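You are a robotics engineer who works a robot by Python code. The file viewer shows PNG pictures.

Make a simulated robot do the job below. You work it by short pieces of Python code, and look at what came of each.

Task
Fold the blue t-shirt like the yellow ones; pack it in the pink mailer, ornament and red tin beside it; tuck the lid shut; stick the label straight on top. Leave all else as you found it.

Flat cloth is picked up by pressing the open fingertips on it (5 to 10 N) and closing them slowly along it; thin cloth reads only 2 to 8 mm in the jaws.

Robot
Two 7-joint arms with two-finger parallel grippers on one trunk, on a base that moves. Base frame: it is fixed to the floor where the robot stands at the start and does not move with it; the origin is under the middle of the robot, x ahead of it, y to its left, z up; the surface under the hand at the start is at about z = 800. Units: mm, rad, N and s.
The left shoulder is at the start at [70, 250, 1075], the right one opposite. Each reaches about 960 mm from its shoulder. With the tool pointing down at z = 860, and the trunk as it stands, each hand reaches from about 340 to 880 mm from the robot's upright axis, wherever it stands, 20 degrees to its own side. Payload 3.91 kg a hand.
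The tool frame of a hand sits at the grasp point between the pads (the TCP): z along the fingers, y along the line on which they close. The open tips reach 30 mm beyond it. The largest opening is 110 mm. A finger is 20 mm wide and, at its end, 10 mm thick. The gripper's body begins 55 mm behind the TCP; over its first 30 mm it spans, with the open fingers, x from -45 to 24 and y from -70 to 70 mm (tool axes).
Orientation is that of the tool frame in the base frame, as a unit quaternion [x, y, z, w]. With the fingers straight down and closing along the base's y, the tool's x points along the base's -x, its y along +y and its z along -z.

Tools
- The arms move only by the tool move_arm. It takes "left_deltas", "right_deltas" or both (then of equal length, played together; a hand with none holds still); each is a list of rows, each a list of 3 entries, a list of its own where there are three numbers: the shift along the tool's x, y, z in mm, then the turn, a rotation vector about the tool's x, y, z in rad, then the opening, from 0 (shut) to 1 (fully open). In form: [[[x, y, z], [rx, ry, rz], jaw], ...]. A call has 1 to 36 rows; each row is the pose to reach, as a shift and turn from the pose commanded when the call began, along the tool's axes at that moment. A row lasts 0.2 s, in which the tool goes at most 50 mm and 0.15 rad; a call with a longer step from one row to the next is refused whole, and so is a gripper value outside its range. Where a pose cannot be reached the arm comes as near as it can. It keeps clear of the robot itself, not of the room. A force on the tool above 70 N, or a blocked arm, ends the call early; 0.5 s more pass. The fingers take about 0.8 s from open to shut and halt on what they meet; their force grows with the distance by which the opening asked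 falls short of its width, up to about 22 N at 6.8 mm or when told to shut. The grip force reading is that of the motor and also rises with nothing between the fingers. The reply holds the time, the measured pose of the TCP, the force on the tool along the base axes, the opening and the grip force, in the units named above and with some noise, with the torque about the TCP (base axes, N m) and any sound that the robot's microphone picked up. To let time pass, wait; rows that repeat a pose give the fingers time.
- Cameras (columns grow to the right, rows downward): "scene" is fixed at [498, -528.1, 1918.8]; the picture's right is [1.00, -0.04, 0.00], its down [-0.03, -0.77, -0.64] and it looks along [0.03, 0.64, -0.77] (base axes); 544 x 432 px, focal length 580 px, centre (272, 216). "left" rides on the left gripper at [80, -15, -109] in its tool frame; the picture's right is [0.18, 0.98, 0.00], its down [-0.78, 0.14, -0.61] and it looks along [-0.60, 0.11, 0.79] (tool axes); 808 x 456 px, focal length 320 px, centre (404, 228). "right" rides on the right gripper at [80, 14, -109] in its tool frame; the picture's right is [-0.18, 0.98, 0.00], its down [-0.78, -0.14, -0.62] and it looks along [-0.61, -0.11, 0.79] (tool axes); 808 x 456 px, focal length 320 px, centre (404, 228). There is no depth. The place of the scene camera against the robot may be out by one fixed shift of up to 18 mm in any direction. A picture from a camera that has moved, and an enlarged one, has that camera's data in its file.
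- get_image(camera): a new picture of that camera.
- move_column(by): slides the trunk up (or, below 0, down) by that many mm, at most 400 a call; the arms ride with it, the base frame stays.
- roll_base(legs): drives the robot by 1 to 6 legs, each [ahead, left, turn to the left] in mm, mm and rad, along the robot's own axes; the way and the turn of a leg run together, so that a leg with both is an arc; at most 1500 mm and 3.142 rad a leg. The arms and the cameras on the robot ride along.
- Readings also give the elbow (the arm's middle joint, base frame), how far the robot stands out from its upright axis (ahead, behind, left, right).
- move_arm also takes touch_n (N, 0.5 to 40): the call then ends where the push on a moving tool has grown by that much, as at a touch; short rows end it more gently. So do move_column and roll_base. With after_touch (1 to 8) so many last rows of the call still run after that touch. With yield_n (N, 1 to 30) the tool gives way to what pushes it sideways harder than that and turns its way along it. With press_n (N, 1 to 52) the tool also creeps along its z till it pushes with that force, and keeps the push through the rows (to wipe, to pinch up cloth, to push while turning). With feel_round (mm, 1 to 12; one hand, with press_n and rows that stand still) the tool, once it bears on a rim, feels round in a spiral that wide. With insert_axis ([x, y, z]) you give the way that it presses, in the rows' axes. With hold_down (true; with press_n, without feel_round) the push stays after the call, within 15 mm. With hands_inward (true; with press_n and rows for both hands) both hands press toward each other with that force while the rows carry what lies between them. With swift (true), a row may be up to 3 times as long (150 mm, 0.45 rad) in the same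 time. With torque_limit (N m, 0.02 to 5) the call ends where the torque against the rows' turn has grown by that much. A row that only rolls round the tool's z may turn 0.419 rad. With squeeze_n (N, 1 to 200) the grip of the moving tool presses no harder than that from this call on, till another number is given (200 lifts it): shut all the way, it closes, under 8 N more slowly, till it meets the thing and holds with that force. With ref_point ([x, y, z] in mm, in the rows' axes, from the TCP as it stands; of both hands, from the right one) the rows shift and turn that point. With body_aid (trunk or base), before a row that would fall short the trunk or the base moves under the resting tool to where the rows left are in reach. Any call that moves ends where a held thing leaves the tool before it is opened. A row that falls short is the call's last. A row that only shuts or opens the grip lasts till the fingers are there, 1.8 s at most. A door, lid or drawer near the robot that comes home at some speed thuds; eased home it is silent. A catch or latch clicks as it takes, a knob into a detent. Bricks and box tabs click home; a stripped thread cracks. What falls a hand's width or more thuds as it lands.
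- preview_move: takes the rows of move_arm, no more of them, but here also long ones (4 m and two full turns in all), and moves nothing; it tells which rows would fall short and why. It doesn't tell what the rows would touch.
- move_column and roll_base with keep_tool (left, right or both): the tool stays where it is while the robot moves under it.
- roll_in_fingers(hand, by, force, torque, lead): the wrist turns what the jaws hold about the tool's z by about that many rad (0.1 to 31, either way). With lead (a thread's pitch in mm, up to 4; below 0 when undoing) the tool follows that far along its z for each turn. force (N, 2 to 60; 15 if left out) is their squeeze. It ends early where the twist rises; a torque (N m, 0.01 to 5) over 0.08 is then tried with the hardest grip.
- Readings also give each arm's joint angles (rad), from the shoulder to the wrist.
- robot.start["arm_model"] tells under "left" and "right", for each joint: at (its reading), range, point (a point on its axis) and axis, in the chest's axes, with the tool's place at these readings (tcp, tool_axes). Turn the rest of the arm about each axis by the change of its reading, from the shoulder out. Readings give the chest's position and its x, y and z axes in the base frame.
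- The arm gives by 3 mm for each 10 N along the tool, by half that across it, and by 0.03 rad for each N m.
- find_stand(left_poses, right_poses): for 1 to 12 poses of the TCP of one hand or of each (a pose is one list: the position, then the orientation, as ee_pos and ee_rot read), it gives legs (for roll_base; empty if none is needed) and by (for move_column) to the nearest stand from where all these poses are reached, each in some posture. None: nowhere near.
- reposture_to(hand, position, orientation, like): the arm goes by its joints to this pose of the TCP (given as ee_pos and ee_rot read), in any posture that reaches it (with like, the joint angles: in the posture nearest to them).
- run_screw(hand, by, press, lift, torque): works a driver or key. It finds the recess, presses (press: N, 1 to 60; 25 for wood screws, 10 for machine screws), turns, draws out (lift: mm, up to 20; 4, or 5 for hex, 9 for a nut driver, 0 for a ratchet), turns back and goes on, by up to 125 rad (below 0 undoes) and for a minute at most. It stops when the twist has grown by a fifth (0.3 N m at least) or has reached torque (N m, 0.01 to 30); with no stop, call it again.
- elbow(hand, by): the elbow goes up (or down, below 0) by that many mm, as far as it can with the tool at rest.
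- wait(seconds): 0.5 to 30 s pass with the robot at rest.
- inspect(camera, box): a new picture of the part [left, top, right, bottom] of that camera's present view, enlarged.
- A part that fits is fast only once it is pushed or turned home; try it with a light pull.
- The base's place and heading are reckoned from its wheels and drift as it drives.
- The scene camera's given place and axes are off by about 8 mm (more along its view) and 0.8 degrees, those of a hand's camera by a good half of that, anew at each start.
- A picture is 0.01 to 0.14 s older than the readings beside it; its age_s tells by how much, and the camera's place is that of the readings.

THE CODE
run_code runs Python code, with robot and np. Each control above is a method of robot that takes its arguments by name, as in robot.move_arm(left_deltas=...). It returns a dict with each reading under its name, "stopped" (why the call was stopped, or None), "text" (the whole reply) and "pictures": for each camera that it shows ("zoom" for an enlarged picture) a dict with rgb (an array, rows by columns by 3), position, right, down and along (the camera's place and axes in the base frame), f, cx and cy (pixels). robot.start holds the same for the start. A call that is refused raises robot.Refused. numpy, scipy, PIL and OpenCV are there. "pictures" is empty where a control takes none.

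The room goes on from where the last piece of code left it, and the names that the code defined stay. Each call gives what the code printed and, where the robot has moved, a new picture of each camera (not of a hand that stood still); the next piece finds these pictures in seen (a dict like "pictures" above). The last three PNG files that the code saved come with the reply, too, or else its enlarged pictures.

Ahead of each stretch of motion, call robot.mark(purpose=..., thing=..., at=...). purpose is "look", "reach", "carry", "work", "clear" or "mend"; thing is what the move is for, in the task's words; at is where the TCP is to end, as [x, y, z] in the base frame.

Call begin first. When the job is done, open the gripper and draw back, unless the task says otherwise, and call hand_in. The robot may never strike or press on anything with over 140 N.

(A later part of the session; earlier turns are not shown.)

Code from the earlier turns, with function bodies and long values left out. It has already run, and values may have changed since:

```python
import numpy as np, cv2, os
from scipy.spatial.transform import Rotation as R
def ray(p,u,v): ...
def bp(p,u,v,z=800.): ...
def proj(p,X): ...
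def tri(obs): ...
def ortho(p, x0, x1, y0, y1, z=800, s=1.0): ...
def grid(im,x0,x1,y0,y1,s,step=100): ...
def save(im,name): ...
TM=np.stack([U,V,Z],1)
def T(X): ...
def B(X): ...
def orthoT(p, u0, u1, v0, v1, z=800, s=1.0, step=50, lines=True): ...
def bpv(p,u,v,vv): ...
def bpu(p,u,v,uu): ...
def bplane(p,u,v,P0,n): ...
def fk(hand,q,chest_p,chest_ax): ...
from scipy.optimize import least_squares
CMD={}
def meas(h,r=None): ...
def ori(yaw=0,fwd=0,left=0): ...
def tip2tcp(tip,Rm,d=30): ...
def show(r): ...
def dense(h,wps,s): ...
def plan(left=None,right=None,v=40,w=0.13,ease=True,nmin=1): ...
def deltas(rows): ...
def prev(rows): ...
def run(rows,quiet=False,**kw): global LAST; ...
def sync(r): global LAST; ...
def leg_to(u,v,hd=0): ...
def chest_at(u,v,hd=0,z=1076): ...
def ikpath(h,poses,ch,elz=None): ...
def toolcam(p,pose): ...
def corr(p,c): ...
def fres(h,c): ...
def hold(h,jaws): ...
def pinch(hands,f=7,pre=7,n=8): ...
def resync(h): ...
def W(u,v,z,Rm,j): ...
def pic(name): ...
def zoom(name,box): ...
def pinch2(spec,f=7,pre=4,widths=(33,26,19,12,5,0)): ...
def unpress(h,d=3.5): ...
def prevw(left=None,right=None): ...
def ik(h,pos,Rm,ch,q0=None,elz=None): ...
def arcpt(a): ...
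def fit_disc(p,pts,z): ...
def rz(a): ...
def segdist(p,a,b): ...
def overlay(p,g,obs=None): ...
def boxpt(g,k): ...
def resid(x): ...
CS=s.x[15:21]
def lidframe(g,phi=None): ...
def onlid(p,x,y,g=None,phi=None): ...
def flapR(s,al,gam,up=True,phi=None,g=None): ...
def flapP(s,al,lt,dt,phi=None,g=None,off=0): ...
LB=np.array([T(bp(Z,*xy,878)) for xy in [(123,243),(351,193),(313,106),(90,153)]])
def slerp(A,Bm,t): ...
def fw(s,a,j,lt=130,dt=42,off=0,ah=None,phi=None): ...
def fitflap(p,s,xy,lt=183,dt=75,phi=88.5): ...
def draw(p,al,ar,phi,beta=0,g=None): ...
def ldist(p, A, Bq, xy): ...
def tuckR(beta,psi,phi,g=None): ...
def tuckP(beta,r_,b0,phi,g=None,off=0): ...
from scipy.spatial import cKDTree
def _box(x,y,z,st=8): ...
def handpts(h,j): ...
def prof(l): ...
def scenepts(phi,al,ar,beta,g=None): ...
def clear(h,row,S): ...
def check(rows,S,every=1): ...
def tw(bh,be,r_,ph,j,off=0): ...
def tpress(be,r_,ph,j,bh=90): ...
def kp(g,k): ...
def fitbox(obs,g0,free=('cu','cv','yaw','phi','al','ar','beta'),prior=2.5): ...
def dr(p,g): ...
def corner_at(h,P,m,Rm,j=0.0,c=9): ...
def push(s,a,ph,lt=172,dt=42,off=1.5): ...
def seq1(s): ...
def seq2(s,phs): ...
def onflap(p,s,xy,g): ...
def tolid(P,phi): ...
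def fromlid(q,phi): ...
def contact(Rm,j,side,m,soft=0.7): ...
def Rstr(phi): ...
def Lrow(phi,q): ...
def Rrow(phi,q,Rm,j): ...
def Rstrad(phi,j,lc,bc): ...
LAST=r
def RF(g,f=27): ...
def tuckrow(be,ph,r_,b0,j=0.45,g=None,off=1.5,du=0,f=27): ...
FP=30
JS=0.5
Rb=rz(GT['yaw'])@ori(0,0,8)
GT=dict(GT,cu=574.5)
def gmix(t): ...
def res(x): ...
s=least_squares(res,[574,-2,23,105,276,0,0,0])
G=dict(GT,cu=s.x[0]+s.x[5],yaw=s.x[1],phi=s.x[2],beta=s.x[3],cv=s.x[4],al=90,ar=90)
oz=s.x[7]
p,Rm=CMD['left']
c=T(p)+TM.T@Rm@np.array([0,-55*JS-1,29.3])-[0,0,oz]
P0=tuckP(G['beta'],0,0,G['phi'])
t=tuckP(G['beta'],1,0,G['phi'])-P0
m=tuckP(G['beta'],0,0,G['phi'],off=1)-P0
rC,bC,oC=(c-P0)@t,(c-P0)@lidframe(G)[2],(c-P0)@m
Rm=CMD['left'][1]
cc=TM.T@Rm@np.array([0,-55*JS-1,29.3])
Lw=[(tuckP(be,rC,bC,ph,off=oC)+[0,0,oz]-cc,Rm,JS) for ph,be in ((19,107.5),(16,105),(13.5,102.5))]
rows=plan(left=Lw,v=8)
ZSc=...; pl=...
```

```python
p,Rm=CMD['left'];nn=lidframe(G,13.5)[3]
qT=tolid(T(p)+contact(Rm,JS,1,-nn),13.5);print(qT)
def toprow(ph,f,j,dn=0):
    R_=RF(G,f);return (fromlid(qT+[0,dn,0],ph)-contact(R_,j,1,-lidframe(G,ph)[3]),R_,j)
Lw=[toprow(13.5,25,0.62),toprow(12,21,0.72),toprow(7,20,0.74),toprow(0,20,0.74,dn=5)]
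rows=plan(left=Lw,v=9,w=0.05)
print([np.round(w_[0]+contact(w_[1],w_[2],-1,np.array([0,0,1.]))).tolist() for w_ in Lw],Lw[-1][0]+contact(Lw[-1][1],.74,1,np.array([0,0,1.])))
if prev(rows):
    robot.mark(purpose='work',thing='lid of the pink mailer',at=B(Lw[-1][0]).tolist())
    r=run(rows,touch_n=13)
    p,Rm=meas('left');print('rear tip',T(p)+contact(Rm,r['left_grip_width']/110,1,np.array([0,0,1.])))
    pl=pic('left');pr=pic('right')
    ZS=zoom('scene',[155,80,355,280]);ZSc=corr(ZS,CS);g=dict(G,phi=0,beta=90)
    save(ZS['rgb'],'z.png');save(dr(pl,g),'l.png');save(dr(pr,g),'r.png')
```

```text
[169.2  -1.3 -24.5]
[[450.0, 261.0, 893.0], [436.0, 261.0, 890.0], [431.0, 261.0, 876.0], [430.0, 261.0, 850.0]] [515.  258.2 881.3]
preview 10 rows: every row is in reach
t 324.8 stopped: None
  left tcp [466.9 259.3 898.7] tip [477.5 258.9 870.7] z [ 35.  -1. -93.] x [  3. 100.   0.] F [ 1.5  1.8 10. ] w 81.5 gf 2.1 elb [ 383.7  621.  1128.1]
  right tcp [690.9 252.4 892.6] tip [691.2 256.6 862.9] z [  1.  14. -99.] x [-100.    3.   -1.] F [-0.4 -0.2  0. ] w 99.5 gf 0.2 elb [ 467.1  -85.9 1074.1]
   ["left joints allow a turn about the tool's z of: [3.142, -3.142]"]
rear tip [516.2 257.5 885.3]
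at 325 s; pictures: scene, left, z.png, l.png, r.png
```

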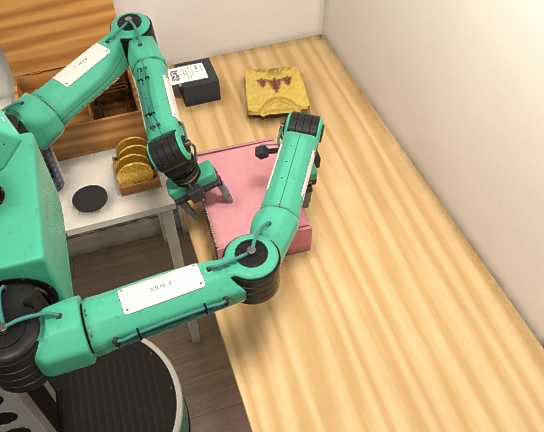

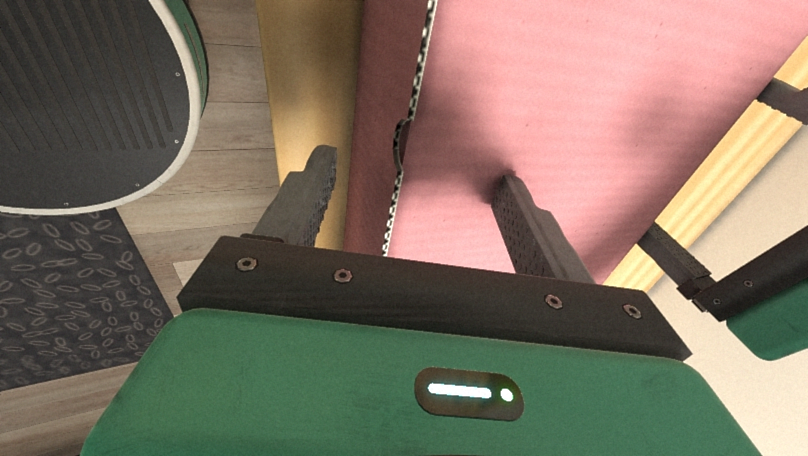

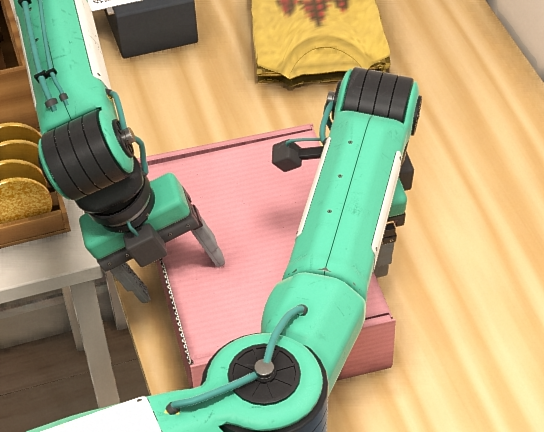

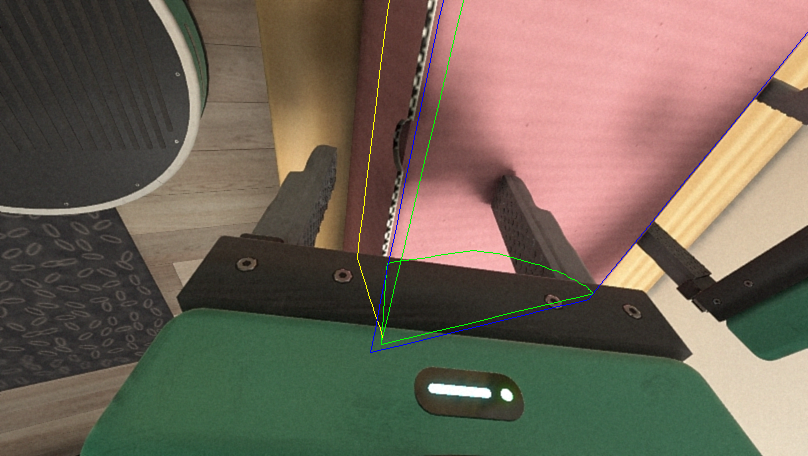

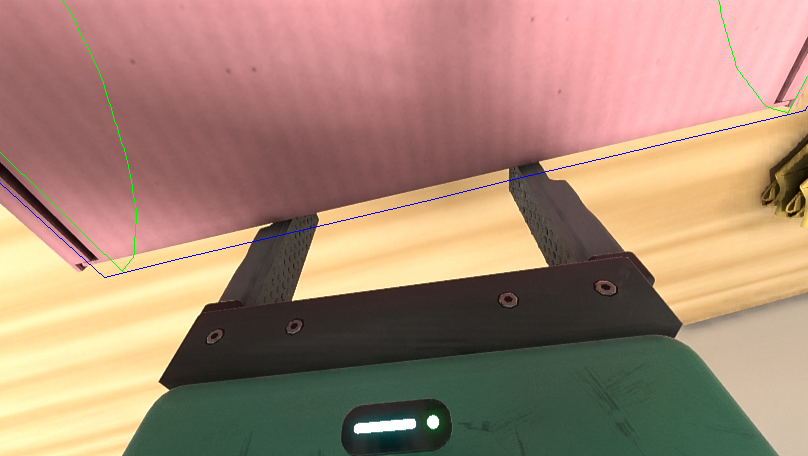

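```python
ZF=zoom('left',[300,0,560,260]);save(ZF['rgb'],'zf.png')
RG=rz(1.5)@ori(-90,55,0);R1=CMD['left'][1];pG=np.array([440,783,927.])
t0=T(CMD['left'][0])+30*T(R1[:,2])
Lw=[W(*(t0+[0,6,45]),R1,0.7),W(462,400,965,slerp(R1,RG,0.15),0.55),W(445,620,965,slerp(R1,RG,0.7),0.42),W(*pG,RG,0.4)]
RW=rz(-2)@ori(0,0,8)
Rw=[W(697,257,885,Rb,0.9),W(696,259,915,Rb,0.7),W(686,264,945,RW,0.45),W(678,268,952,RW,0.3)]
rows=plan(left=Lw,right=Rw,v=42)
if prev(rows):
    robot.mark(purpose='reach',thing='label',at=B(Lw[-1][0]).tolist())
    r=run(rows)
    pl=pic('left');pr=pic('right')
    ZS=zoom('scene',[155,80,355,280]);ZSc=corr(ZS,CS)
    save(ZS['rgb'],'z.png')
    im=np.ascontiguousarray(pl['rgb']).copy()
    for X in LB: cv2.circle(im,tuple(int(round(c)) for c in proj(pl,B(X))),3,(255,0,0),1)
    save(im,'l.png')
```

```text
preview 16 rows: every row is in reach
t 328.4 stopped: None
  left tcp [415.2 782.1 943.3] tip [439.8 782.8 926.1] z [ 82.   2. -57.] x [ -3. 100.  -0.] F [ 1.  -0.2 -0.4] w 43.0 gf 0.0 elb [-114.3  732.9  999.8]
  right tcp [678.1 263.9 980.8] tip [678.3 268.1 951.1] z [  1.  14. -99.] x [-100.    3.   -0.] F [-0.3 -0.1  0. ] w 33.8 gf 0.0 elb [ 462.9  -79.4 1123. ]
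   ["left joints allow a turn about the tool's z of: [1.396, -4.712]", "right joints allow a turn about the tool's z of: [5.061, -0.873]"]
at 328 s; pictures: scene, right, left, zf.png, z.png, l.png
```

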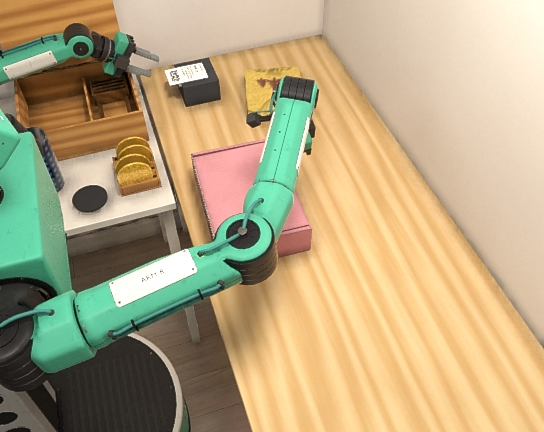

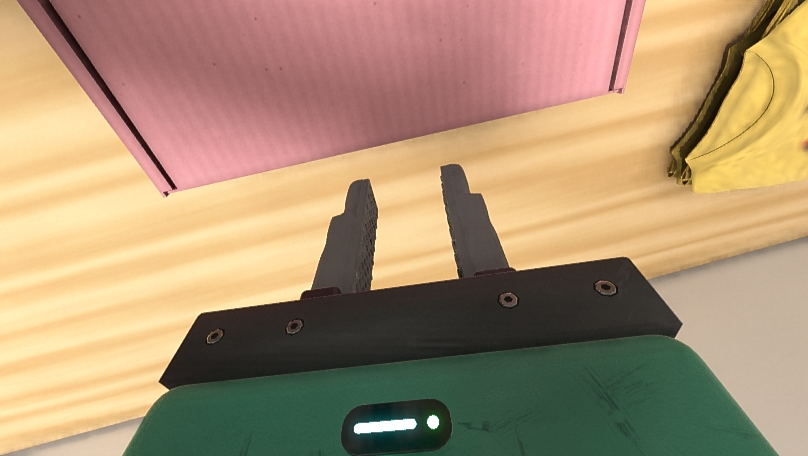

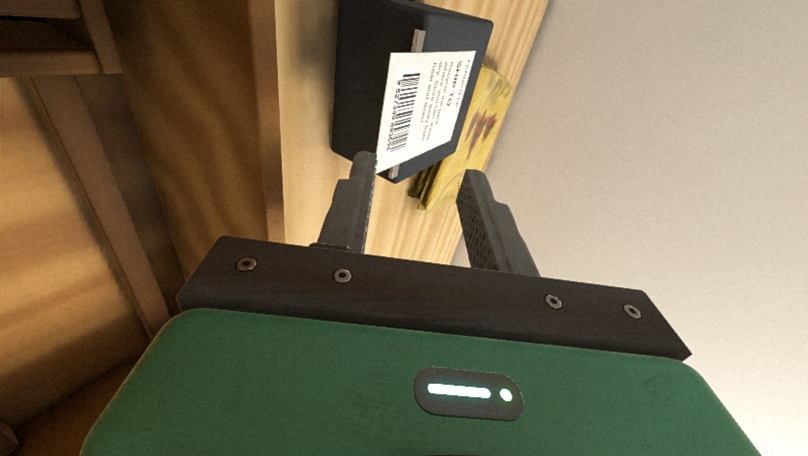

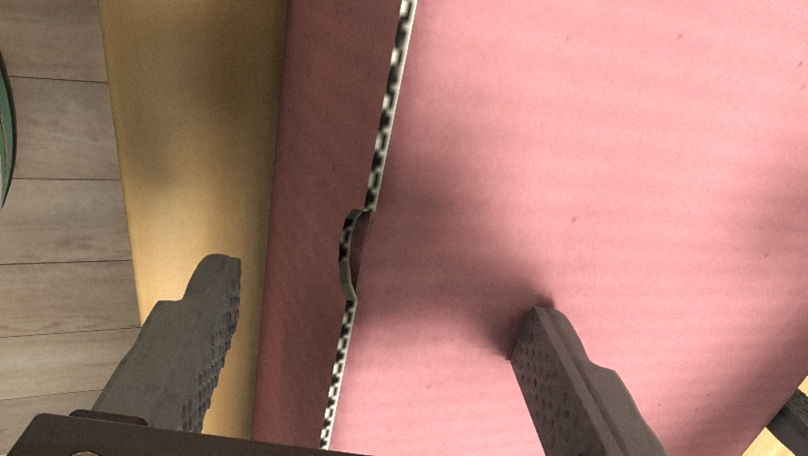

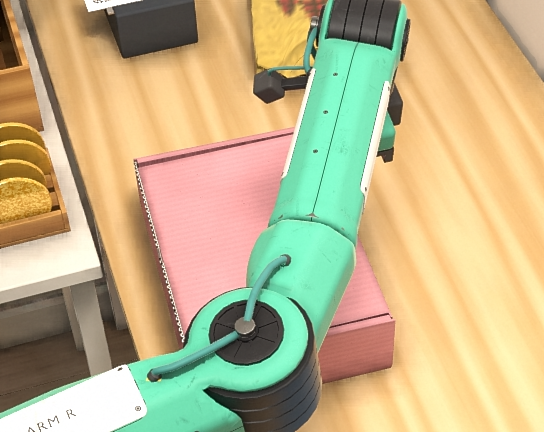

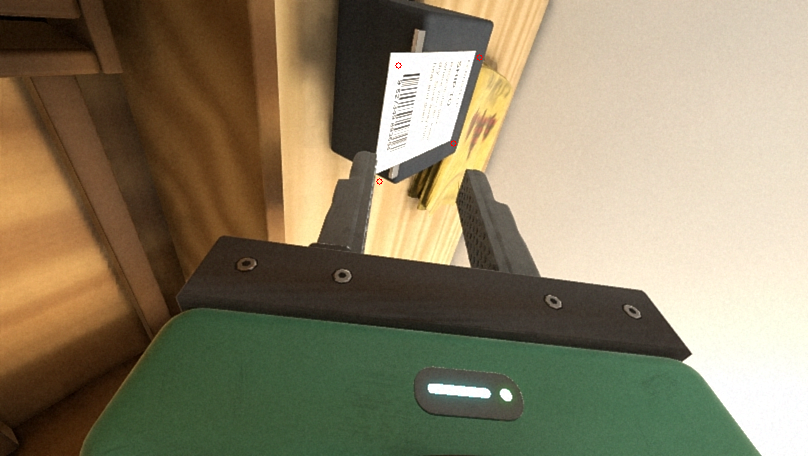

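```python
ZA=zoom('left',[270,20,570,190]);save(ZA['rgb'],'za.png')
ZD=zoom('scene',[150,45,240,117]);save(ZD['rgb'],'zd.png');ZDc=corr(ZD,CS)
print(T(pl['position']))
# gripper rail size from own picture
def ontool(p,h,xy,zt):
    q,Rm=meas(h);c=Rm.T@(p['position']-q);d=Rm.T@(p['along']+(xy[0]-p['cx'])/p['f']*p['right']+(xy[1]-p['cy'])/p['f']*p['down']);return c+d*(zt-c[2])/d[2]
for zt in (-50,-55,-60): print(zt,ontool(pl,'left',(219,237),zt),ontool(pl,'left',(644,291),zt))
```

```text
[312.1 856.5 991. ]
-50 [ 20.4 -54.7 -50. ] [ 20.7  59.7 -50. ]
-55 [ 25.1 -51.7 -55. ] [ 25.5  53.2 -55. ]
-60 [ 29.9 -48.7 -60. ] [ 30.2  46.6 -60. ]
at 328 s; pictures: za.png, zd.png
```

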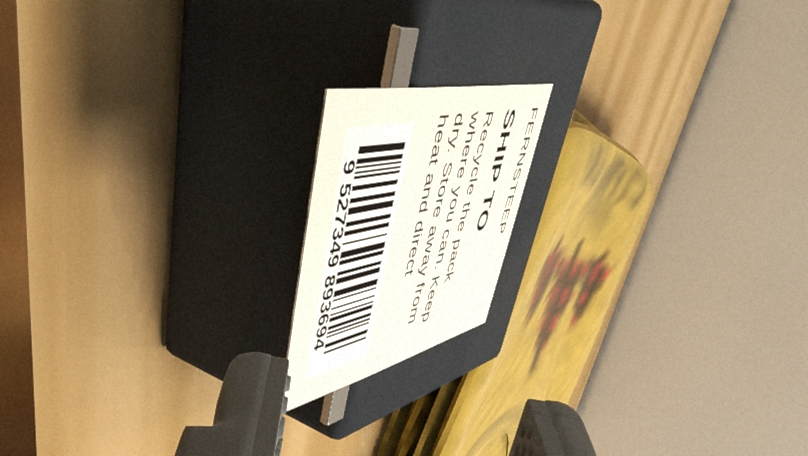

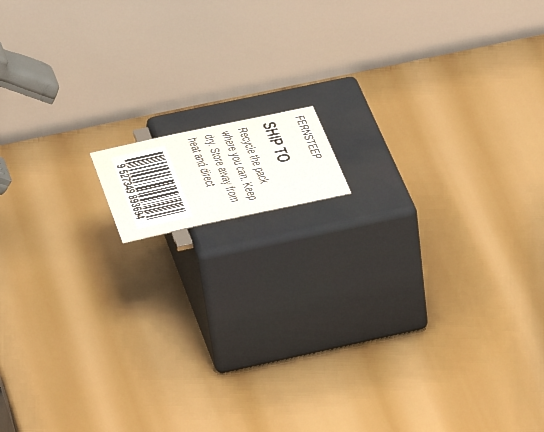

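```python
oL=[(287,412),(486,323),(553,84),(326,89)];oS=[(123,243),(351,193),(313,106),(90,153)]
def labpts(x):
    c=np.array([[0,-x[5]/2,0],[x[4],-x[5]/2,0],[x[4],x[5]/2,0],[0,x[5]/2,0]]);return c@rz(x[3]).T+x[:3]
def res(x,L=None):
    P=labpts(x);e=[]
    for X,a,b_ in zip(P,oL,oS):
        e+=list((np.array(proj(ZA,B(X)))-a)/2);e+=list((np.array(proj(ZDc,B(X+x[6:9])))-b_)/2)
    return np.r_[e,x[6:9]/6]
s=least_squares(res,[480,783,878,1.5,114,76,0,0,0]);print(s.x,np.round(s.fun,1));LX=s.x;LP=labpts(LX);print(LP)
print('bar',[T(bp(ZA,*xy,LX[2]-1)) for xy in [(393,25),(419,28),(328,398),(347,405)]])
print('dispenser foot',T(bp(ZA,168,348,803.5)),'chest wall top edge',[T(bp(pl,*xy,860)) for xy in [(275,0),(285,235),(250,0),(267,235)]])
for zz in (850,860,870): print(zz,T(bp(pl,275,0,zz)),T(bp(pl,285,235,zz)))
```

```text
[477.1 788.7 875.2   0.6 114.5  76.2   3.5  -0.1  -0.3] [-2.3  0.6 -0.1 -0.6 -0.8 -1.4  0.5  0.5 -0.1 -0.6 -0.1  0.5  2.4  0.7 -0.4 -0.4  0.6 -0.  -0. ]
[[477.5 750.7 875.2]
 [592.  751.8 875.2]
 [591.2 828.  875.2]
 [476.7 826.8 875.2]]
bar [array([497.5, 839.3, 874.2]), array([508.6, 839.2, 874.2]), array([499.8, 748. , 874.2]), array([510.9, 742.4, 874.2])]
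dispenser foot [509.3 732.  803.5] chest wall top edge [array([412.3, 843.1, 860. ]), array([413.2, 720.9, 860. ]), array([401.2, 842. , 860. ]), array([400.7, 727.6, 860. ])]
850 [419.9 842.1 850. ] [420.9 710.5 850. ]
860 [412.3 843.1 860. ] [413.2 720.9 860. ]
870 [404.6 844.1 870. ] [405.5 731.2 870. ]
at 328 s; pictures: none, as the robot has not moved
```

```python
zc2=corr(zoom('scene',[80,50,200,160]),CS);save(zc2['rgb'],'zc.png')
zl2=zoom('left',[0,0,400,330]);save(zl2['rgb'],'zl.png')
def side(psi,p,camleft=True,roll=0):
    z=np.array([np.cos(np.radians(psi))*np.cos(np.radians(p)),np.sin(np.radians(psi))*np.cos(np.radians(p)),-np.sin(np.radians(p))])
    x=np.cross([0,0,1.],z);x/=np.linalg.norm(x);x*=1 if camleft else -1
    return TM@np.c_[x,np.cross(z,x),z]@R.from_rotvec([0,0,np.radians(roll)]).as_matrix()
ch=(np.array(LAST['chest position']),LAST['chest axes']);print(LAST['left_joint angles'])
np.set_printoptions(suppress=True,precision=0,linewidth=200)
for elz in (1100,1250):
  print('elz',elz)
  ikpath('left',[(tip2tcp(t,Rm),Rm) for t,Rm in (([460,780,930],side(40,25)),([484,772,875],side(80,6)),([484,772,875],side(90,6)),([482,772,875],side(100,6)),([520,550,960],side(50,15)),([560,326,905],side(10,19)),([560,326,905],side(-10,19)))],ch,elz)
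```

```text
[1.93, 2.126, -1.789, 2.075, 1.456, -0.771, -1.587]
elz 1100
left [439. 763. 943.] err 0.0 q [1.3, 1.91, -1.5, 2.3, 0.34, -1.06, -0.02] elb [ -51.  774. 1099.] wr [ 292.  652. 1029.]
left [479. 743. 878.] err 0.2 q [1.98, 1.21, -2.56, 2.04, 0.32, -2.01, 0.73] elb [ 204.  761. 1113.] wr [431. 557. 904.]
left [484. 742. 878.] err 16.1 q [1.99, 1.13, -2.57, 1.94, 0.54, -2.01, 0.82] elb [ 232.  747. 1128.] wr [468. 561. 911.]
left [487. 743. 878.] err 27.7 q [1.98, 1.04, -2.57, 1.82, 0.76, -2.01, 0.9] elb [ 260.  730. 1139.] wr [507. 567. 916.]
left [501. 528. 968.] err 0.8 q [2.09, 0.97, -2.34, 2.42, 0.51, -2.01, 0.64] elb [ 274.  712. 1175.] wr [ 368.  388. 1023.]
left [532. 321. 915.] err 0.0 q [1.7, 0.72, -2.03, 2.42, 0.2, -1.75, 0.41] elb [ 372.  640. 1100.] wr [340. 290. 982.]
left [532. 331. 915.] err 0.0 q [1.74, 0.97, -2.1, 2.46, 0.01, -1.25, 0.23] elb [ 298.  711. 1100.] wr [340. 362. 982.]
elz 1250
left [439. 763. 943.] err 0.0 q [0.34, 2.09, -0.85, 2.3, 0.22, -0.94, 0.5] elb [   9.  745. 1248.] wr [ 292.  652. 1029.]
left [479. 743. 878.] err 0.3 q [1.98, 1.21, -2.57, 2.04, 0.32, -2.01, 0.73] elb [ 204.  761. 1113.] wr [431. 557. 904.]
left [484. 742. 878.] err 16.1 q [1.99, 1.13, -2.57, 1.94, 0.54, -2.01, 0.82] elb [ 232.  747. 1128.] wr [469. 561. 911.]
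left [487. 743. 878.] err 27.7 q [1.98, 1.04, -2.57, 1.82, 0.76, -2.01, 0.9] elb [ 260.  730. 1139.] wr [508. 567. 916.]
left [501. 528. 968.] err 0.1 q [2.27, 0.83, -2.57, 2.42, 0.63, -1.91, 0.81] elb [ 283.  679. 1235.] wr [ 368.  387. 1023.]
left [532. 321. 915.] err 0.0 q [2.12, 0.42, -2.49, 2.42, 0.39, -1.61, 0.88] elb [ 384.  542. 1250.] wr [340. 290. 982.]
left [532. 331. 915.] err 0.1 q [2.13, 0.72, -2.57, 2.46, -0.02, -1.25, 0.63] elb [ 329.  647. 1219.] wr [340. 362. 982.]
at 328 s; pictures: zc.png, zl.png
```

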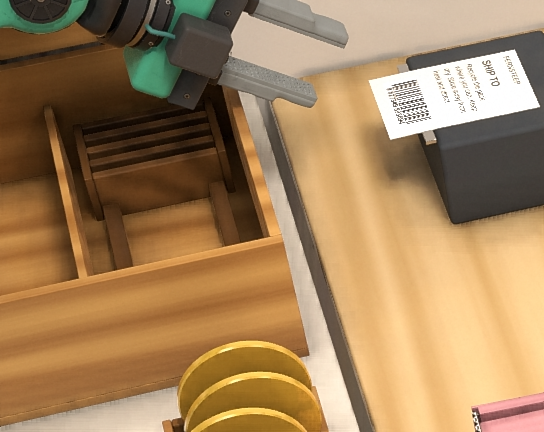

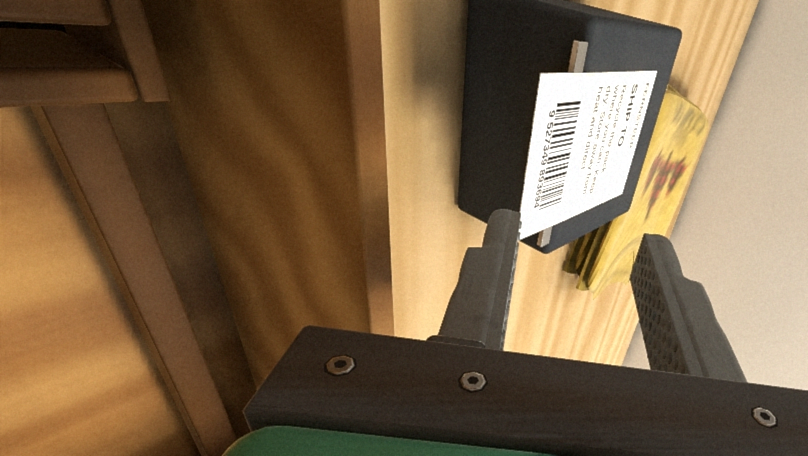

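```python
np.set_printoptions(suppress=True,precision=1,linewidth=200)
def rayT(p,xy): return T(p['position']),T(p['along']+(xy[0]-p['cx'])/p['f']*p['right']+(xy[1]-p['cy'])/p['f']*p['down'])
c,d1=rayT(zl2,(378,0));_,d2=rayT(zl2,(395,335));nn=np.cross(d1,d2)
for xy in ((282,236),(240,95)):
    c2,d=rayT(zc2,xy);c2=c2-[3.5,0,0];print('rim',c2+d*((c-c2)@nn)/(d@nn))
for zz in (750,770,790): print('foot',zz,T(bp(zc2,309,357,zz)))
np.set_printoptions(suppress=True,precision=0,linewidth=200)
for (bu,bv,zz) in ((-1,132,1250),(-1,132,1400),(100,60,1250),(100,60,1400)):
  print('stand',bu,bv,zz);ch=chest_at(bu,bv,0,zz)
  ikpath('left',[(tip2tcp(t,Rm),Rm) for t,Rm in (([460,780,930],side(40,25)),([484,772,875],side(80,6)),([484,772,875],side(90,6)),([482,772,875],side(100,6)),([560,326,905],side(10,19)),([560,326,905],side(-10,19)))],ch)
```

```text
rim [379.8 625.4 906.6]
rim [379.5 798.8 903.2]
foot 750 [385.6 676.7 750. ]
foot 770 [384.7 653.9 770. ]
foot 790 [383.7 631.1 790. ]
stand -1 132 1250
left [439. 763. 943.] err 0.0 q [1.97, 1.85, -2.57, 2.12, -0.18, -1.01, 0.27] elb [ -16.  773. 1195.] wr [ 292.  652. 1029.]
left [479. 743. 878.] err 0.0 q [1.34, 1.06, -2.28, 1.73, 0.27, -1.92, 1.02] elb [ 267.  727. 1189.] wr [431. 557. 904.]
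left [484. 742. 878.] err 0.0 q [1.31, 1.01, -2.2, 1.64, 0.43, -1.99, 1.03] elb [ 283.  716. 1180.] wr [469. 553. 904.]
left [487. 743. 878.] err 0.0 q [1.37, 0.93, -2.27, 1.53, 0.66, -2.01, 1.09] elb [ 310.  697. 1186.] wr [505. 557. 904.]
left [532. 321. 915.] err 0.0 q [1.56, 0.45, -2.48, 2.18, -0.01, -1.75, 0.86] elb [ 432.  549. 1231.] wr [340. 290. 982.]
left [532. 331. 915.] err 0.0 q [1.61, 0.66, -2.57, 2.21, -0.4, -1.4, 0.73] elb [ 391.  621. 1243.] wr [340. 362. 982.]
stand -1 132 1400
left [439. 763. 943.] err 0.0 q [1.01, 1.39, -2.1, 1.81, -0.4, -1.15, 0.92] elb [ 138.  775. 1342.] wr [ 292.  652. 1029.]
left [479. 743. 878.] err 0.0 q [0.8, 0.88, -1.85, 1.3, 0.09, -1.79, 1.02] elb [ 257.  681. 1207.] wr [431. 557. 904.]
left [484. 742. 878.] err 0.0 q [0.8, 0.82, -1.78, 1.2, 0.21, -1.84, 1.0] elb [ 269.  665. 1195.] wr [469. 553. 904.]
left [487. 743. 878.] err 0.0 q [0.79, 0.76, -1.71, 1.07, 0.32, -1.89, 0.98] elb [ 281.  647. 1185.] wr [505. 557. 904.]
left [532. 321. 915.] err 0.0 q [1.03, 0.56, -2.17, 1.81, -0.39, -1.6, 0.67] elb [ 360.  582. 1209.] wr [340. 290. 982.]
left [532. 331. 915.] err 0.0 q [1.14, 0.66, -2.33, 1.84, -0.64, -1.3, 0.73] elb [ 357.  618. 1250.] wr [340. 362. 982.]
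stand 100 60 1250
left [439. 763. 943.] err 0.0 q [2.32, 2.57, -2.34, 2.09, 0.22, -0.66, -0.81] elb [ -62.  543. 1015.] wr [ 292.  652. 1029.]
left [479. 743. 878.] err 93.3 q [2.56, 2.57, -2.57, 2.02, -0.36, -1.09, -0.28] elb [  2. 540. 964.] wr [363. 619. 991.]
left [484. 742. 878.] err 110.4 q [2.64, 2.57, -2.57, 2.01, -0.34, -1.25, -0.29] elb [ 26. 540. 951.] wr [ 383.  622. 1005.]
left [487. 743. 878.] err 125.8 q [2.73, 2.57, -2.57, 1.98, -0.34, -1.41, -0.29] elb [ 52. 540. 940.] wr [ 404.  628. 1017.]
left [532. 321. 915.] err 175.8 q [2.33, 2.57, -2.57, 2.51, 0.99, -0.72, -1.57] elb [ -60.  540. 1011.] wr [ 300.  490. 1081.]
left [532. 331. 915.] err 141.9 q [2.34, 2.57, -2.57, 2.49, 1.2, -0.75, -1.88] elb [ -55.  540. 1006.] wr [ 305.  495. 1079.]
stand 100 60 1400
left [439. 763. 943.] err 24.0 q [2.38, 2.57, -2.57, 1.79, 0.07, -0.39, -0.7] elb [ -46.  540. 1148.] wr [ 286.  674. 1052.]
left [479. 743. 878.] err 166.1 q [2.56, 2.57, -2.57, 1.76, -0.08, -0.82, -0.38] elb [   0.  540. 1115.] wr [ 341.  680. 1071.]
left [484. 742. 878.] err 179.9 q [2.62, 2.57, -2.57, 1.76, -0.08, -1.0, -0.32] elb [  19.  540. 1104.] wr [ 362.  680. 1083.]
left [487. 743. 878.] err 191.7 q [2.7, 2.57, -2.57, 1.74, -0.09, -1.19, -0.25] elb [  44.  540. 1093.] wr [ 385.  685. 1093.]
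left [532. 321. 915.] err 254.7 q [2.23, 2.57, -2.57, 2.37, 1.18, -0.71, -1.79] elb [ -81.  540. 1182.] wr [ 290.  529. 1181.]
left [532. 331. 915.] err 227.9 q [2.28, 2.57, -2.57, 2.28, 1.45, -0.78, -2.22] elb [ -70.  540. 1170.] wr [ 301.  551. 1165.]
at 328 s; pictures: none, as the robot has not moved
```

```python
print('rack',[T(bp(zc2,*xy,zz)) for xy,zz in (((320,388),830),((311,375),860),((322,405),860),((250,342),865))])
def surf(u,v,z,st=5): return cKDTree(_box(u,v,z,st))
ENV={'chest':surf((40,381),(623,930),(795,907)),'rack':surf((290,385),(420,600),(795,875)),'disp':surf((509,621),(730,848),(803,874)),'bar':surf((499.5,509),(742,840),(868,874),2),
     'table':cKDTree(np.array([[u,v,803.5] for u in range(418,700,5) for v in range(100,900,5)],float)),'mailer':surf((463,686),(118,440),(803,887))}
robot.mark(purpose='reach',thing='label',at=B([487,700,895]).tolist())
r=robot.move_column(by=295,keep_tool='both');sync(r);print(r['left_joint angles'],r['right_joint angles'])
RS=side(97,6)
Lw=[W(456,772,942,side(38,33),0.45),W(480,738,938,side(78,25),0.5),W(488,714,912,side(95,12),0.5),W(488,716,891,RS,0.5)]
rows=plan(left=Lw,v=30)
check(rows,ENV);prev(rows)
print(clear('left',W(482.5,770,875.2,RS,0),ENV),clear('left',W(482.5,770,885,RS,0.4),ENV))
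```

```text
rack [array([383., 552., 830.]), array([378., 533., 860.]), array([380., 502., 860.]), array([345., 574., 865.])]
t 332.0 stopped: None
  left tcp [415. 783. 943.] tip [440. 784. 926.] z [ 82.   3. -58.] x [ -3. 100.   0.] F [ 0. -1.  0.] w 43.0 gf 0.0 elb [ -96.  736. 1189.]
  right tcp [677. 264. 978.] tip [678. 268. 949.] z [  1.  14. -99.] x [-100.    3.   -0.] F [-1. -0.  0.] w 33.8 gf 0.0 elb [ 461.  -79. 1221.]
   ['left hand out of reach, approached as far as the arm can: row 1']
  base [ -1. 132.   0.] 0.08766339733312152 chest z 1284.8
[2.023, 2.091, -2.416, 1.895, 1.206, -0.265, -1.587] [1.415, -0.045, -1.623, 0.979, -1.613, 1.311, -2.086]
left 0 [441. 783. 927.] {'fing': (11, 'chest'), 'body': (12, 'chest'), 'cam': (55, 'chest')}
left 1 [442. 783. 930.] {'fing': (14, 'chest'), 'body': (15, 'chest'), 'cam': (58, 'chest')}
left 2 [445. 781. 934.] {'fing': (19, 'chest'), 'body': (19, 'chest'), 'cam': (62, 'chest')}
left 3 [449. 779. 938.] {'fing': (24, 'chest'), 'body': (22, 'chest'), 'cam': (64, 'chest')}
left 4 [452. 776. 940.] {'fing': (28, 'chest'), 'body': (23, 'chest'), 'cam': (66, 'chest')}
left 5 [455. 773. 942.] {'fing': (32, 'chest'), 'body': (23, 'chest'), 'cam': (66, 'chest')}
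left 6 [459. 769. 942.] {'fing': (36, 'chest'), 'body': (21, 'chest'), 'cam': (64, 'chest')}
left 7 [464. 764. 942.] {'fing': (40, 'chest'), 'body': (18, 'chest'), 'cam': (61, 'chest')}
left 8 [468. 759. 942.] {'fing': (46, 'chest'), 'body': (18, 'chest'), 'cam': (58, 'chest')}
left 9 [472. 753. 941.] {'fing': (44, 'bar'), 'body': (26, 'chest'), 'cam': (54, 'chest')}
left 10 [476. 746. 940.] {'fing': (41, 'bar'), 'body': (34, 'chest'), 'cam': (50, 'chest')}
left 11 [480. 738. 938.] {'fing': (39, 'disp'), 'body': (47, 'chest'), 'cam': (45, 'chest')}
left 12 [483. 729. 934.] {'fing': (34, 'disp'), 'body': (64, 'chest'), 'cam': (35, 'chest')}
left 13 [486. 719. 926.] {'fing': (30, 'disp'), 'body': (75, 'rack'), 'cam': (33, 'chest')}
left 14 [488. 714. 914.] {'fing': (26, 'disp'), 'body': (38, 'mailer'), 'cam': (26, 'rack')}
left 15 [488. 715. 900.] {'fing': (21, 'disp'), 'body': (4, 'mailer'), 'cam': (8, 'rack')}
left 16 [488. 716. 891.] {'fing': (19, 'disp'), 'body': (1, 'mailer'), 'cam': (9, 'rack')}
preview 17 rows: left hand would fall short: row 6, 7, 8, 9, 10, 11, 12, 13, 14, 15, 16, 17 (row 6: joint 2, 3 at its end (1 is at the shoulder); short by 8.0 mm and 0.122 rad; another posture of the arm reaches the last pose; with body_aid the robot looks for a place from which the rows are in reach)
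{'fing': (4, 'bar'), 'body': (11, 'table'), 'cam': (7, 'chest')} {'fing': (4, 'bar'), 'body': (21, 'table'), 'cam': (7, 'chest')}
at 332 s; pictures: scene
```

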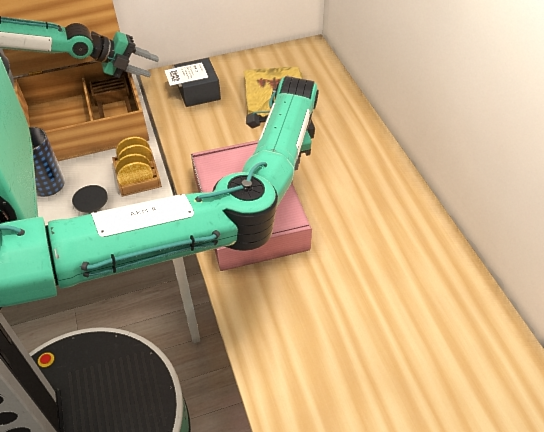

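```python
Lw=[W(456,772,944,side(38,33),0.45),W(478,745,940,side(78,26),0.5),W(486,731,915,side(95,15),0.5),W(486,734,890,side(97,9),0.5)]
rows=plan(left=Lw,v=30)
check({'left':rows['left'][-6:]},ENV)
def sim(h,rs,ch,q):
    out=[]
    for p,Rm,j in rs:
        q,e,pts=ik(h,p,Rm,ch,q);out.append((e,q,pts[3]))
    return out
for cz in (1285,1360):
  ch=(np.array(LAST['chest position'])+[0,0,cz-1285],LAST['chest axes'])
  for dz in (80,150,200):
    q=np.array(LAST['left_joint angles'])
    for k in range(12): q,e,pts=ik('left',T(CMD['left'][0]),CMD['left'][1],ch,q,elz=1189+(cz-1285)*0.6+dz)
    o=sim('left',rows['left']+[W(482.5,770,875.2,RS,0)],ch,q)
    print(cz,dz,'start',np.round(q,2).tolist(),pts[3],'maxerr %.1f'%max(x[0] for x in o),'end',np.round(o[-1][1],2).tolist(),o[-1][2],'min q3 %.2f'%min(x[1][2] for x in o),'min|q6| %.2f'%min(abs(x[1][5]) for x in o))
```

```text
left 0 [478. 745. 940.] {'fing': (39, 'bar'), 'body': (45, 'chest'), 'cam': (49, 'chest')}
left 1 [481. 739. 936.] {'fing': (34, 'disp'), 'body': (60, 'chest'), 'cam': (40, 'chest')}
left 2 [484. 734. 928.] {'fing': (26, 'disp'), 'body': (75, 'rack'), 'cam': (28, 'chest')}
left 3 [486. 731. 915.] {'fing': (15, 'disp'), 'body': (54, 'mailer'), 'cam': (25, 'chest')}
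left 4 [486. 733. 899.] {'fing': (13, 'disp'), 'body': (20, 'mailer'), 'cam': (9, 'rack')}
left 5 [486. 734. 890.] {'fing': (12, 'disp'), 'body': (11, 'mailer'), 'cam': (7, 'rack')}
1285 80 start [1.55, 1.92, -2.19, 1.9, 0.07, -0.07, -0.26] [ -60.  773. 1269.] maxerr 0.0 end [1.34, 0.85, -2.36, 1.48, 0.69, -1.94, 1.16] [ 326.  684. 1207.] min q3 -2.53 min|q6| 0.12
1285 150 start [0.76, 1.83, -1.63, 1.9, -1.23, -0.26, 1.22] [   3.  784. 1339.] maxerr 0.0 end [1.32, 0.87, -2.31, 1.48, 0.66, -1.95, 1.14] [ 319.  688. 1201.] min q3 -2.31 min|q6| 0.30
1285 200 start [-0.06, 1.89, -1.03, 1.9, -1.26, -0.51, 1.43] [  78.  778. 1389.] maxerr 0.0 end [0.18, 0.67, -0.41, 1.48, -0.72, -1.93, 0.19] [139. 633. 971.] min q3 -1.01 min|q6| 0.52
1360 80 start [1.75, 1.8, -2.57, 1.76, 1.86, 0.2, -2.05] [ -14.  784. 1323.] maxerr 14.2 end [0.22, 0.61, -0.5, 1.26, 2.46, 1.85, -2.77] [ 153.  612. 1035.] min q3 -2.51 min|q6| 0.26
1360 150 start [0.04, 1.69, -1.12, 1.76, 1.85, 0.48, -1.8] [  69.  791. 1384.] maxerr 218.2 end [-1.15, 1.66, 0.11, 1.98, 2.86, 1.32, -2.04] [ 106.  790. 1352.] min q3 -1.11 min|q6| 0.49
1360 200 start [-1.07, 2.07, -0.45, 1.76, 2.02, 0.94, -1.53] [ 231.  748. 1427.] maxerr 218.2 end [-1.15, 1.66, 0.11, 1.98, 2.86, 1.32, -2.04] [ 106.  790. 1352.] min q3 -0.45 min|q6| 0.94
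at 332 s; pictures: none, as the robot has not moved
```

```python
ch=(np.array(LAST['chest position']),LAST['chest axes'])
def elb_sim(q,p,Rm,dz):
    q,e,pts=ik('left',p,Rm,ch,q);z0=pts[3][2];m=9
    for t in np.linspace(0,1,25)[1:]:
        for _ in range(3): q,e,pts=ik('left',p,Rm,ch,q,elz=z0+dz*t)
        m=min(m,abs(q[5]))
    return q,pts[3],m
for k in (0,2,3,4):
  for dz in (50,100,140):
    q=np.array(LAST['left_joint angles'])
    if k: q=sim('left',rows['left'][:k],ch,q)[-1][1];p,Rm,_=rows['left'][k-1]
    else: p,Rm=T(CMD['left'][0]),CMD['left'][1]
    q1,el,m=elb_sim(q,p,Rm,dz)
    o=sim('left',rows['left'][k:]+[W(482.5,770,875.2,RS,0)],ch,q1)
    print(k,dz,np.round(q,2).tolist(),'->',np.round(q1,2).tolist(),el,'m %.2f'%m,'| err %.1f'%max(x[0] for x in o),np.round(o[-1][1],2).tolist(),o[-1][2],'minq3 %.2f'%min(x[1][2] for x in o))
```

```text
0 50 [2.02, 2.09, -2.42, 1.9, 1.21, -0.26, -1.59] -> [1.76, 1.98, -2.3, 1.9, 0.97, -0.13, -1.23] [ -79.  764. 1238.] m 0.13 | err 220.5 [2.78, 2.57, -2.57, 2.02, -0.04, -1.28, -0.45] [-38. 617. 966.] minq3 -2.57
0 100 [2.02, 2.09, -2.42, 1.9, 1.21, -0.26, -1.59] -> [1.39, 1.89, -2.09, 1.9, -0.72, -0.09, 0.58] [ -46.  778. 1288.] m 0.07 | err 0.0 [1.32, 0.87, -2.31, 1.48, 0.66, -1.95, 1.14] [ 319.  688. 1201.] minq3 -2.31
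0 140 [2.02, 2.09, -2.42, 1.9, 1.21, -0.26, -1.59] -> [0.92, 1.84, -1.75, 1.9, -1.19, -0.22, 1.15] [  -9.  783. 1328.] m 0.07 | err 0.0 [1.32, 0.87, -2.31, 1.48, 0.66, -1.95, 1.14] [ 319.  688. 1201.] minq3 -2.31
2 50 [2.22, 2.23, -2.46, 1.96, 0.91, -0.48, -1.36] -> [2.06, 2.12, -2.43, 1.96, 0.76, -0.36, -1.1] [-104.  740. 1174.] m 0.36 | err 220.5 [2.78, 2.57, -2.57, 2.02, -0.04, -1.28, -0.45] [-38. 617. 966.] minq3 -2.57
2 100 [2.22, 2.23, -2.46, 1.96, 0.91, -0.48, -1.36] -> [1.84, 2.01, -2.35, 1.96, 0.45, -0.27, -0.67] [ -84.  760. 1224.] m 0.27 | err 0.0 [1.36, 0.85, -2.38, 1.48, 0.71, -1.93, 1.17] [ 328.  682. 1209.] minq3 -2.57
2 140 [2.22, 2.23, -2.46, 1.96, 0.91, -0.48, -1.36] -> [1.59, 1.92, -2.21, 1.96, 0.02, -0.24, -0.14] [ -61.  772. 1264.] m 0.24 | err 0.0 [1.32, 0.87, -2.31, 1.48, 0.66, -1.95, 1.14] [ 319.  688. 1201.] minq3 -2.44
3 50 [2.37, 2.33, -2.49, 2.01, 0.7, -0.64, -1.21] -> [2.22, 2.21, -2.48, 2.01, 0.6, -0.54, -0.98] [-108.  720. 1128.] m 0.54 | err 220.5 [2.78, 2.57, -2.57, 2.02, -0.04, -1.28, -0.45] [-38. 617. 966.] minq3 -2.57
3 100 [2.37, 2.33, -2.49, 2.01, 0.7, -0.64, -1.21] -> [2.05, 2.09, -2.45, 2.01, 0.43, -0.46, -0.69] [ -96.  745. 1178.] m 0.46 | err 0.0 [1.36, 0.85, -2.38, 1.48, 0.71, -1.93, 1.17] [ 328.  682. 1209.] minq3 -2.57
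3 140 [2.37, 2.33, -2.49, 2.01, 0.7, -0.64, -1.21] -> [1.88, 2.0, -2.38, 2.01, 0.24, -0.42, -0.4] [ -80.  761. 1218.] m 0.42 | err 0.0 [1.36, 0.85, -2.38, 1.48, 0.71, -1.93, 1.17] [ 328.  682. 1209.] minq3 -2.57
4 50 [2.48, 2.4, -2.52, 2.06, 0.52, -0.78, -1.09] -> [2.35, 2.27, -2.54, 2.06, 0.45, -0.7, -0.87] [-103.  703. 1091.] m 0.70 | err 220.5 [2.78, 2.57, -2.57, 2.02, -0.04, -1.28, -0.45] [-38. 617. 966.] minq3 -2.57
4 100 [2.48, 2.4, -2.52, 2.06, 0.52, -0.78, -1.09] -> [2.21, 2.15, -2.52, 2.06, 0.34, -0.64, -0.63] [ -96.  732. 1141.] m 0.64 | err 0.0 [1.36, 0.85, -2.38, 1.48, 0.71, -1.93, 1.17] [ 328.  682. 1209.] minq3 -2.57
4 140 [2.48, 2.4, -2.52, 2.06, 0.52, -0.78, -1.09] -> [2.07, 2.06, -2.49, 2.06, 0.24, -0.6, -0.41] [ -84.  751. 1181.] m 0.60 | err 0.0 [1.36, 0.85, -2.38, 1.48, 0.71, -1.93, 1.17] [ 328.  682. 1209.] minq3 -2.57
at 332 s; pictures: none, as the robot has not moved
```

```python
robot.mark(purpose='reach',thing='label',at=B(Lw[-1][0]).tolist())
r=run(plan(left=[W(446,780,938,side(15,35),0.42)],v=30),quiet=True);print(r['left_joint angles'],T(r['left_elbow']))
r=robot.elbow(hand='left',by=float(1310-r['left_elbow'][2]));sync(r);print(r['left_joint angles'])
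rows=plan(left=Lw,v=30);check({'left':rows['left'][:8]},ENV,every=2)
prev(rows);print(prevw(left=Lw+[W(482.5,770,875.2,RS,0.3)]))
```

```text
[2.349, 2.302, -2.487, 2.012, 0.705, -0.609, -1.199] [-107.  689. 1091.]
t 335.8 stopped: None
  left tcp [423. 773. 956.] tip [447. 779. 939.] z [ 80.  21. -57.] x [-26.  97.  -1.] F [ 0. -0.  0.] w 46.0 gf 0.1 elb [ -19.  773. 1308.]
  right tcp [677. 264. 980.] tip [678. 268. 950.] z [  1.  14. -99.] x [-100.    3.   -0.] F [-0. -0. -0.] w 33.8 gf 0.1 elb [ 462.  -80. 1221.]
  base [ -1. 132.   0.] 0.08766339733312152 chest z 1283.1
[1.197, 1.841, -1.923, 2.014, -0.304, -0.41, 0.358]
left 0 [448. 779. 940.] {'fing': (24, 'chest'), 'body': (23, 'chest'), 'cam': (66, 'chest')}
left 2 [452. 775. 943.] {'fing': (30, 'chest'), 'body': (25, 'chest'), 'cam': (68, 'chest')}
left 4 [459. 770. 944.] {'fing': (37, 'chest'), 'body': (23, 'chest'), 'cam': (66, 'chest')}
left 6 [466. 761. 944.] {'fing': (47, 'chest'), 'body': (20, 'chest'), 'cam': (61, 'chest')}
left 7 [470. 756. 943.] {'fing': (47, 'bar'), 'body': (26, 'chest'), 'cam': (58, 'chest')}
preview 15 rows: every row is in reach
every row is in reach
at 336 s; pictures: scene, left
```

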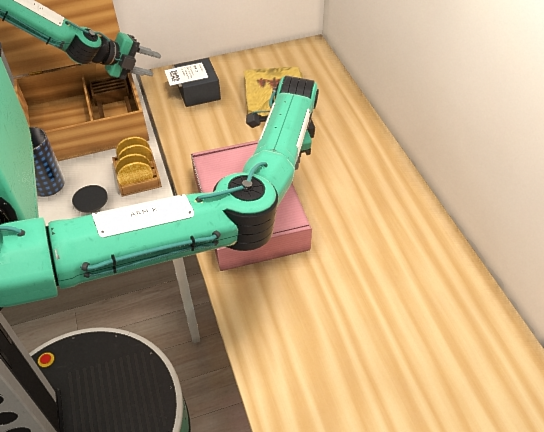

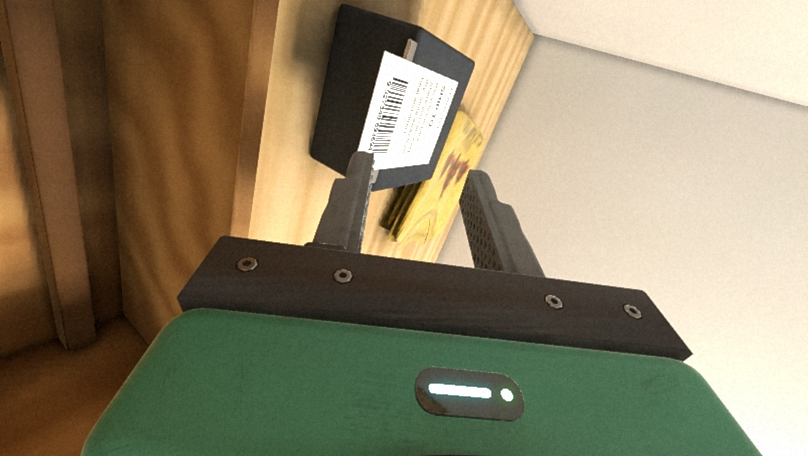

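```python
Lw=[W(458,770,945,side(40,33),0.45),W(478,745,940,side(78,26),0.5),W(486,731,922,side(94,17),0.5),W(486,731,906,side(97,13),0.5)]
rows=plan(left=Lw,v=30)
if prev(rows):
    robot.mark(purpose='reach',thing='label',at=B(Lw[-1][0]).tolist())
    r=run(rows);print(r['left_joint angles'])
    pl=pic('left');ZA=zoom('left',[240,20,560,260]);save(ZA['rgb'],'za.png')
    ZD=zoom('scene',[120,40,260,170]);save(ZD['rgb'],'zd.png');ZDc=corr(ZD,CS)
    im=np.ascontiguousarray(pl['rgb']).copy()
    for X in LP: cv2.circle(im,tuple(int(round(c)) for c in proj(pl,B(X))),3,(255,0,0),1)
    save(im,'l.png')
```

```text
preview 14 rows: every row is in reach
t 339.1 stopped: None
  left tcp [489. 703. 913.] tip [486. 732. 906.] z [-12.  97. -22.] x [-99. -12.   0.] F [1. 0. 0.] w 55.0 gf 0.0 elb [ 300.  699. 1209.]
  right tcp [678. 264. 980.] tip [678. 268. 950.] z [  1.  14. -99.] x [-100.    3.   -0.] F [-1. -0.  0.] w 33.8 gf 0.1 elb [ 461.  -80. 1222.]
   ["left joints allow a turn about the tool's z of: [4.189, -1.92]"]
[1.304, 0.956, -2.093, 1.639, 0.607, -2.044, 1.061]
at 339 s; pictures: scene, left, za.png, zd.png, l.png
```

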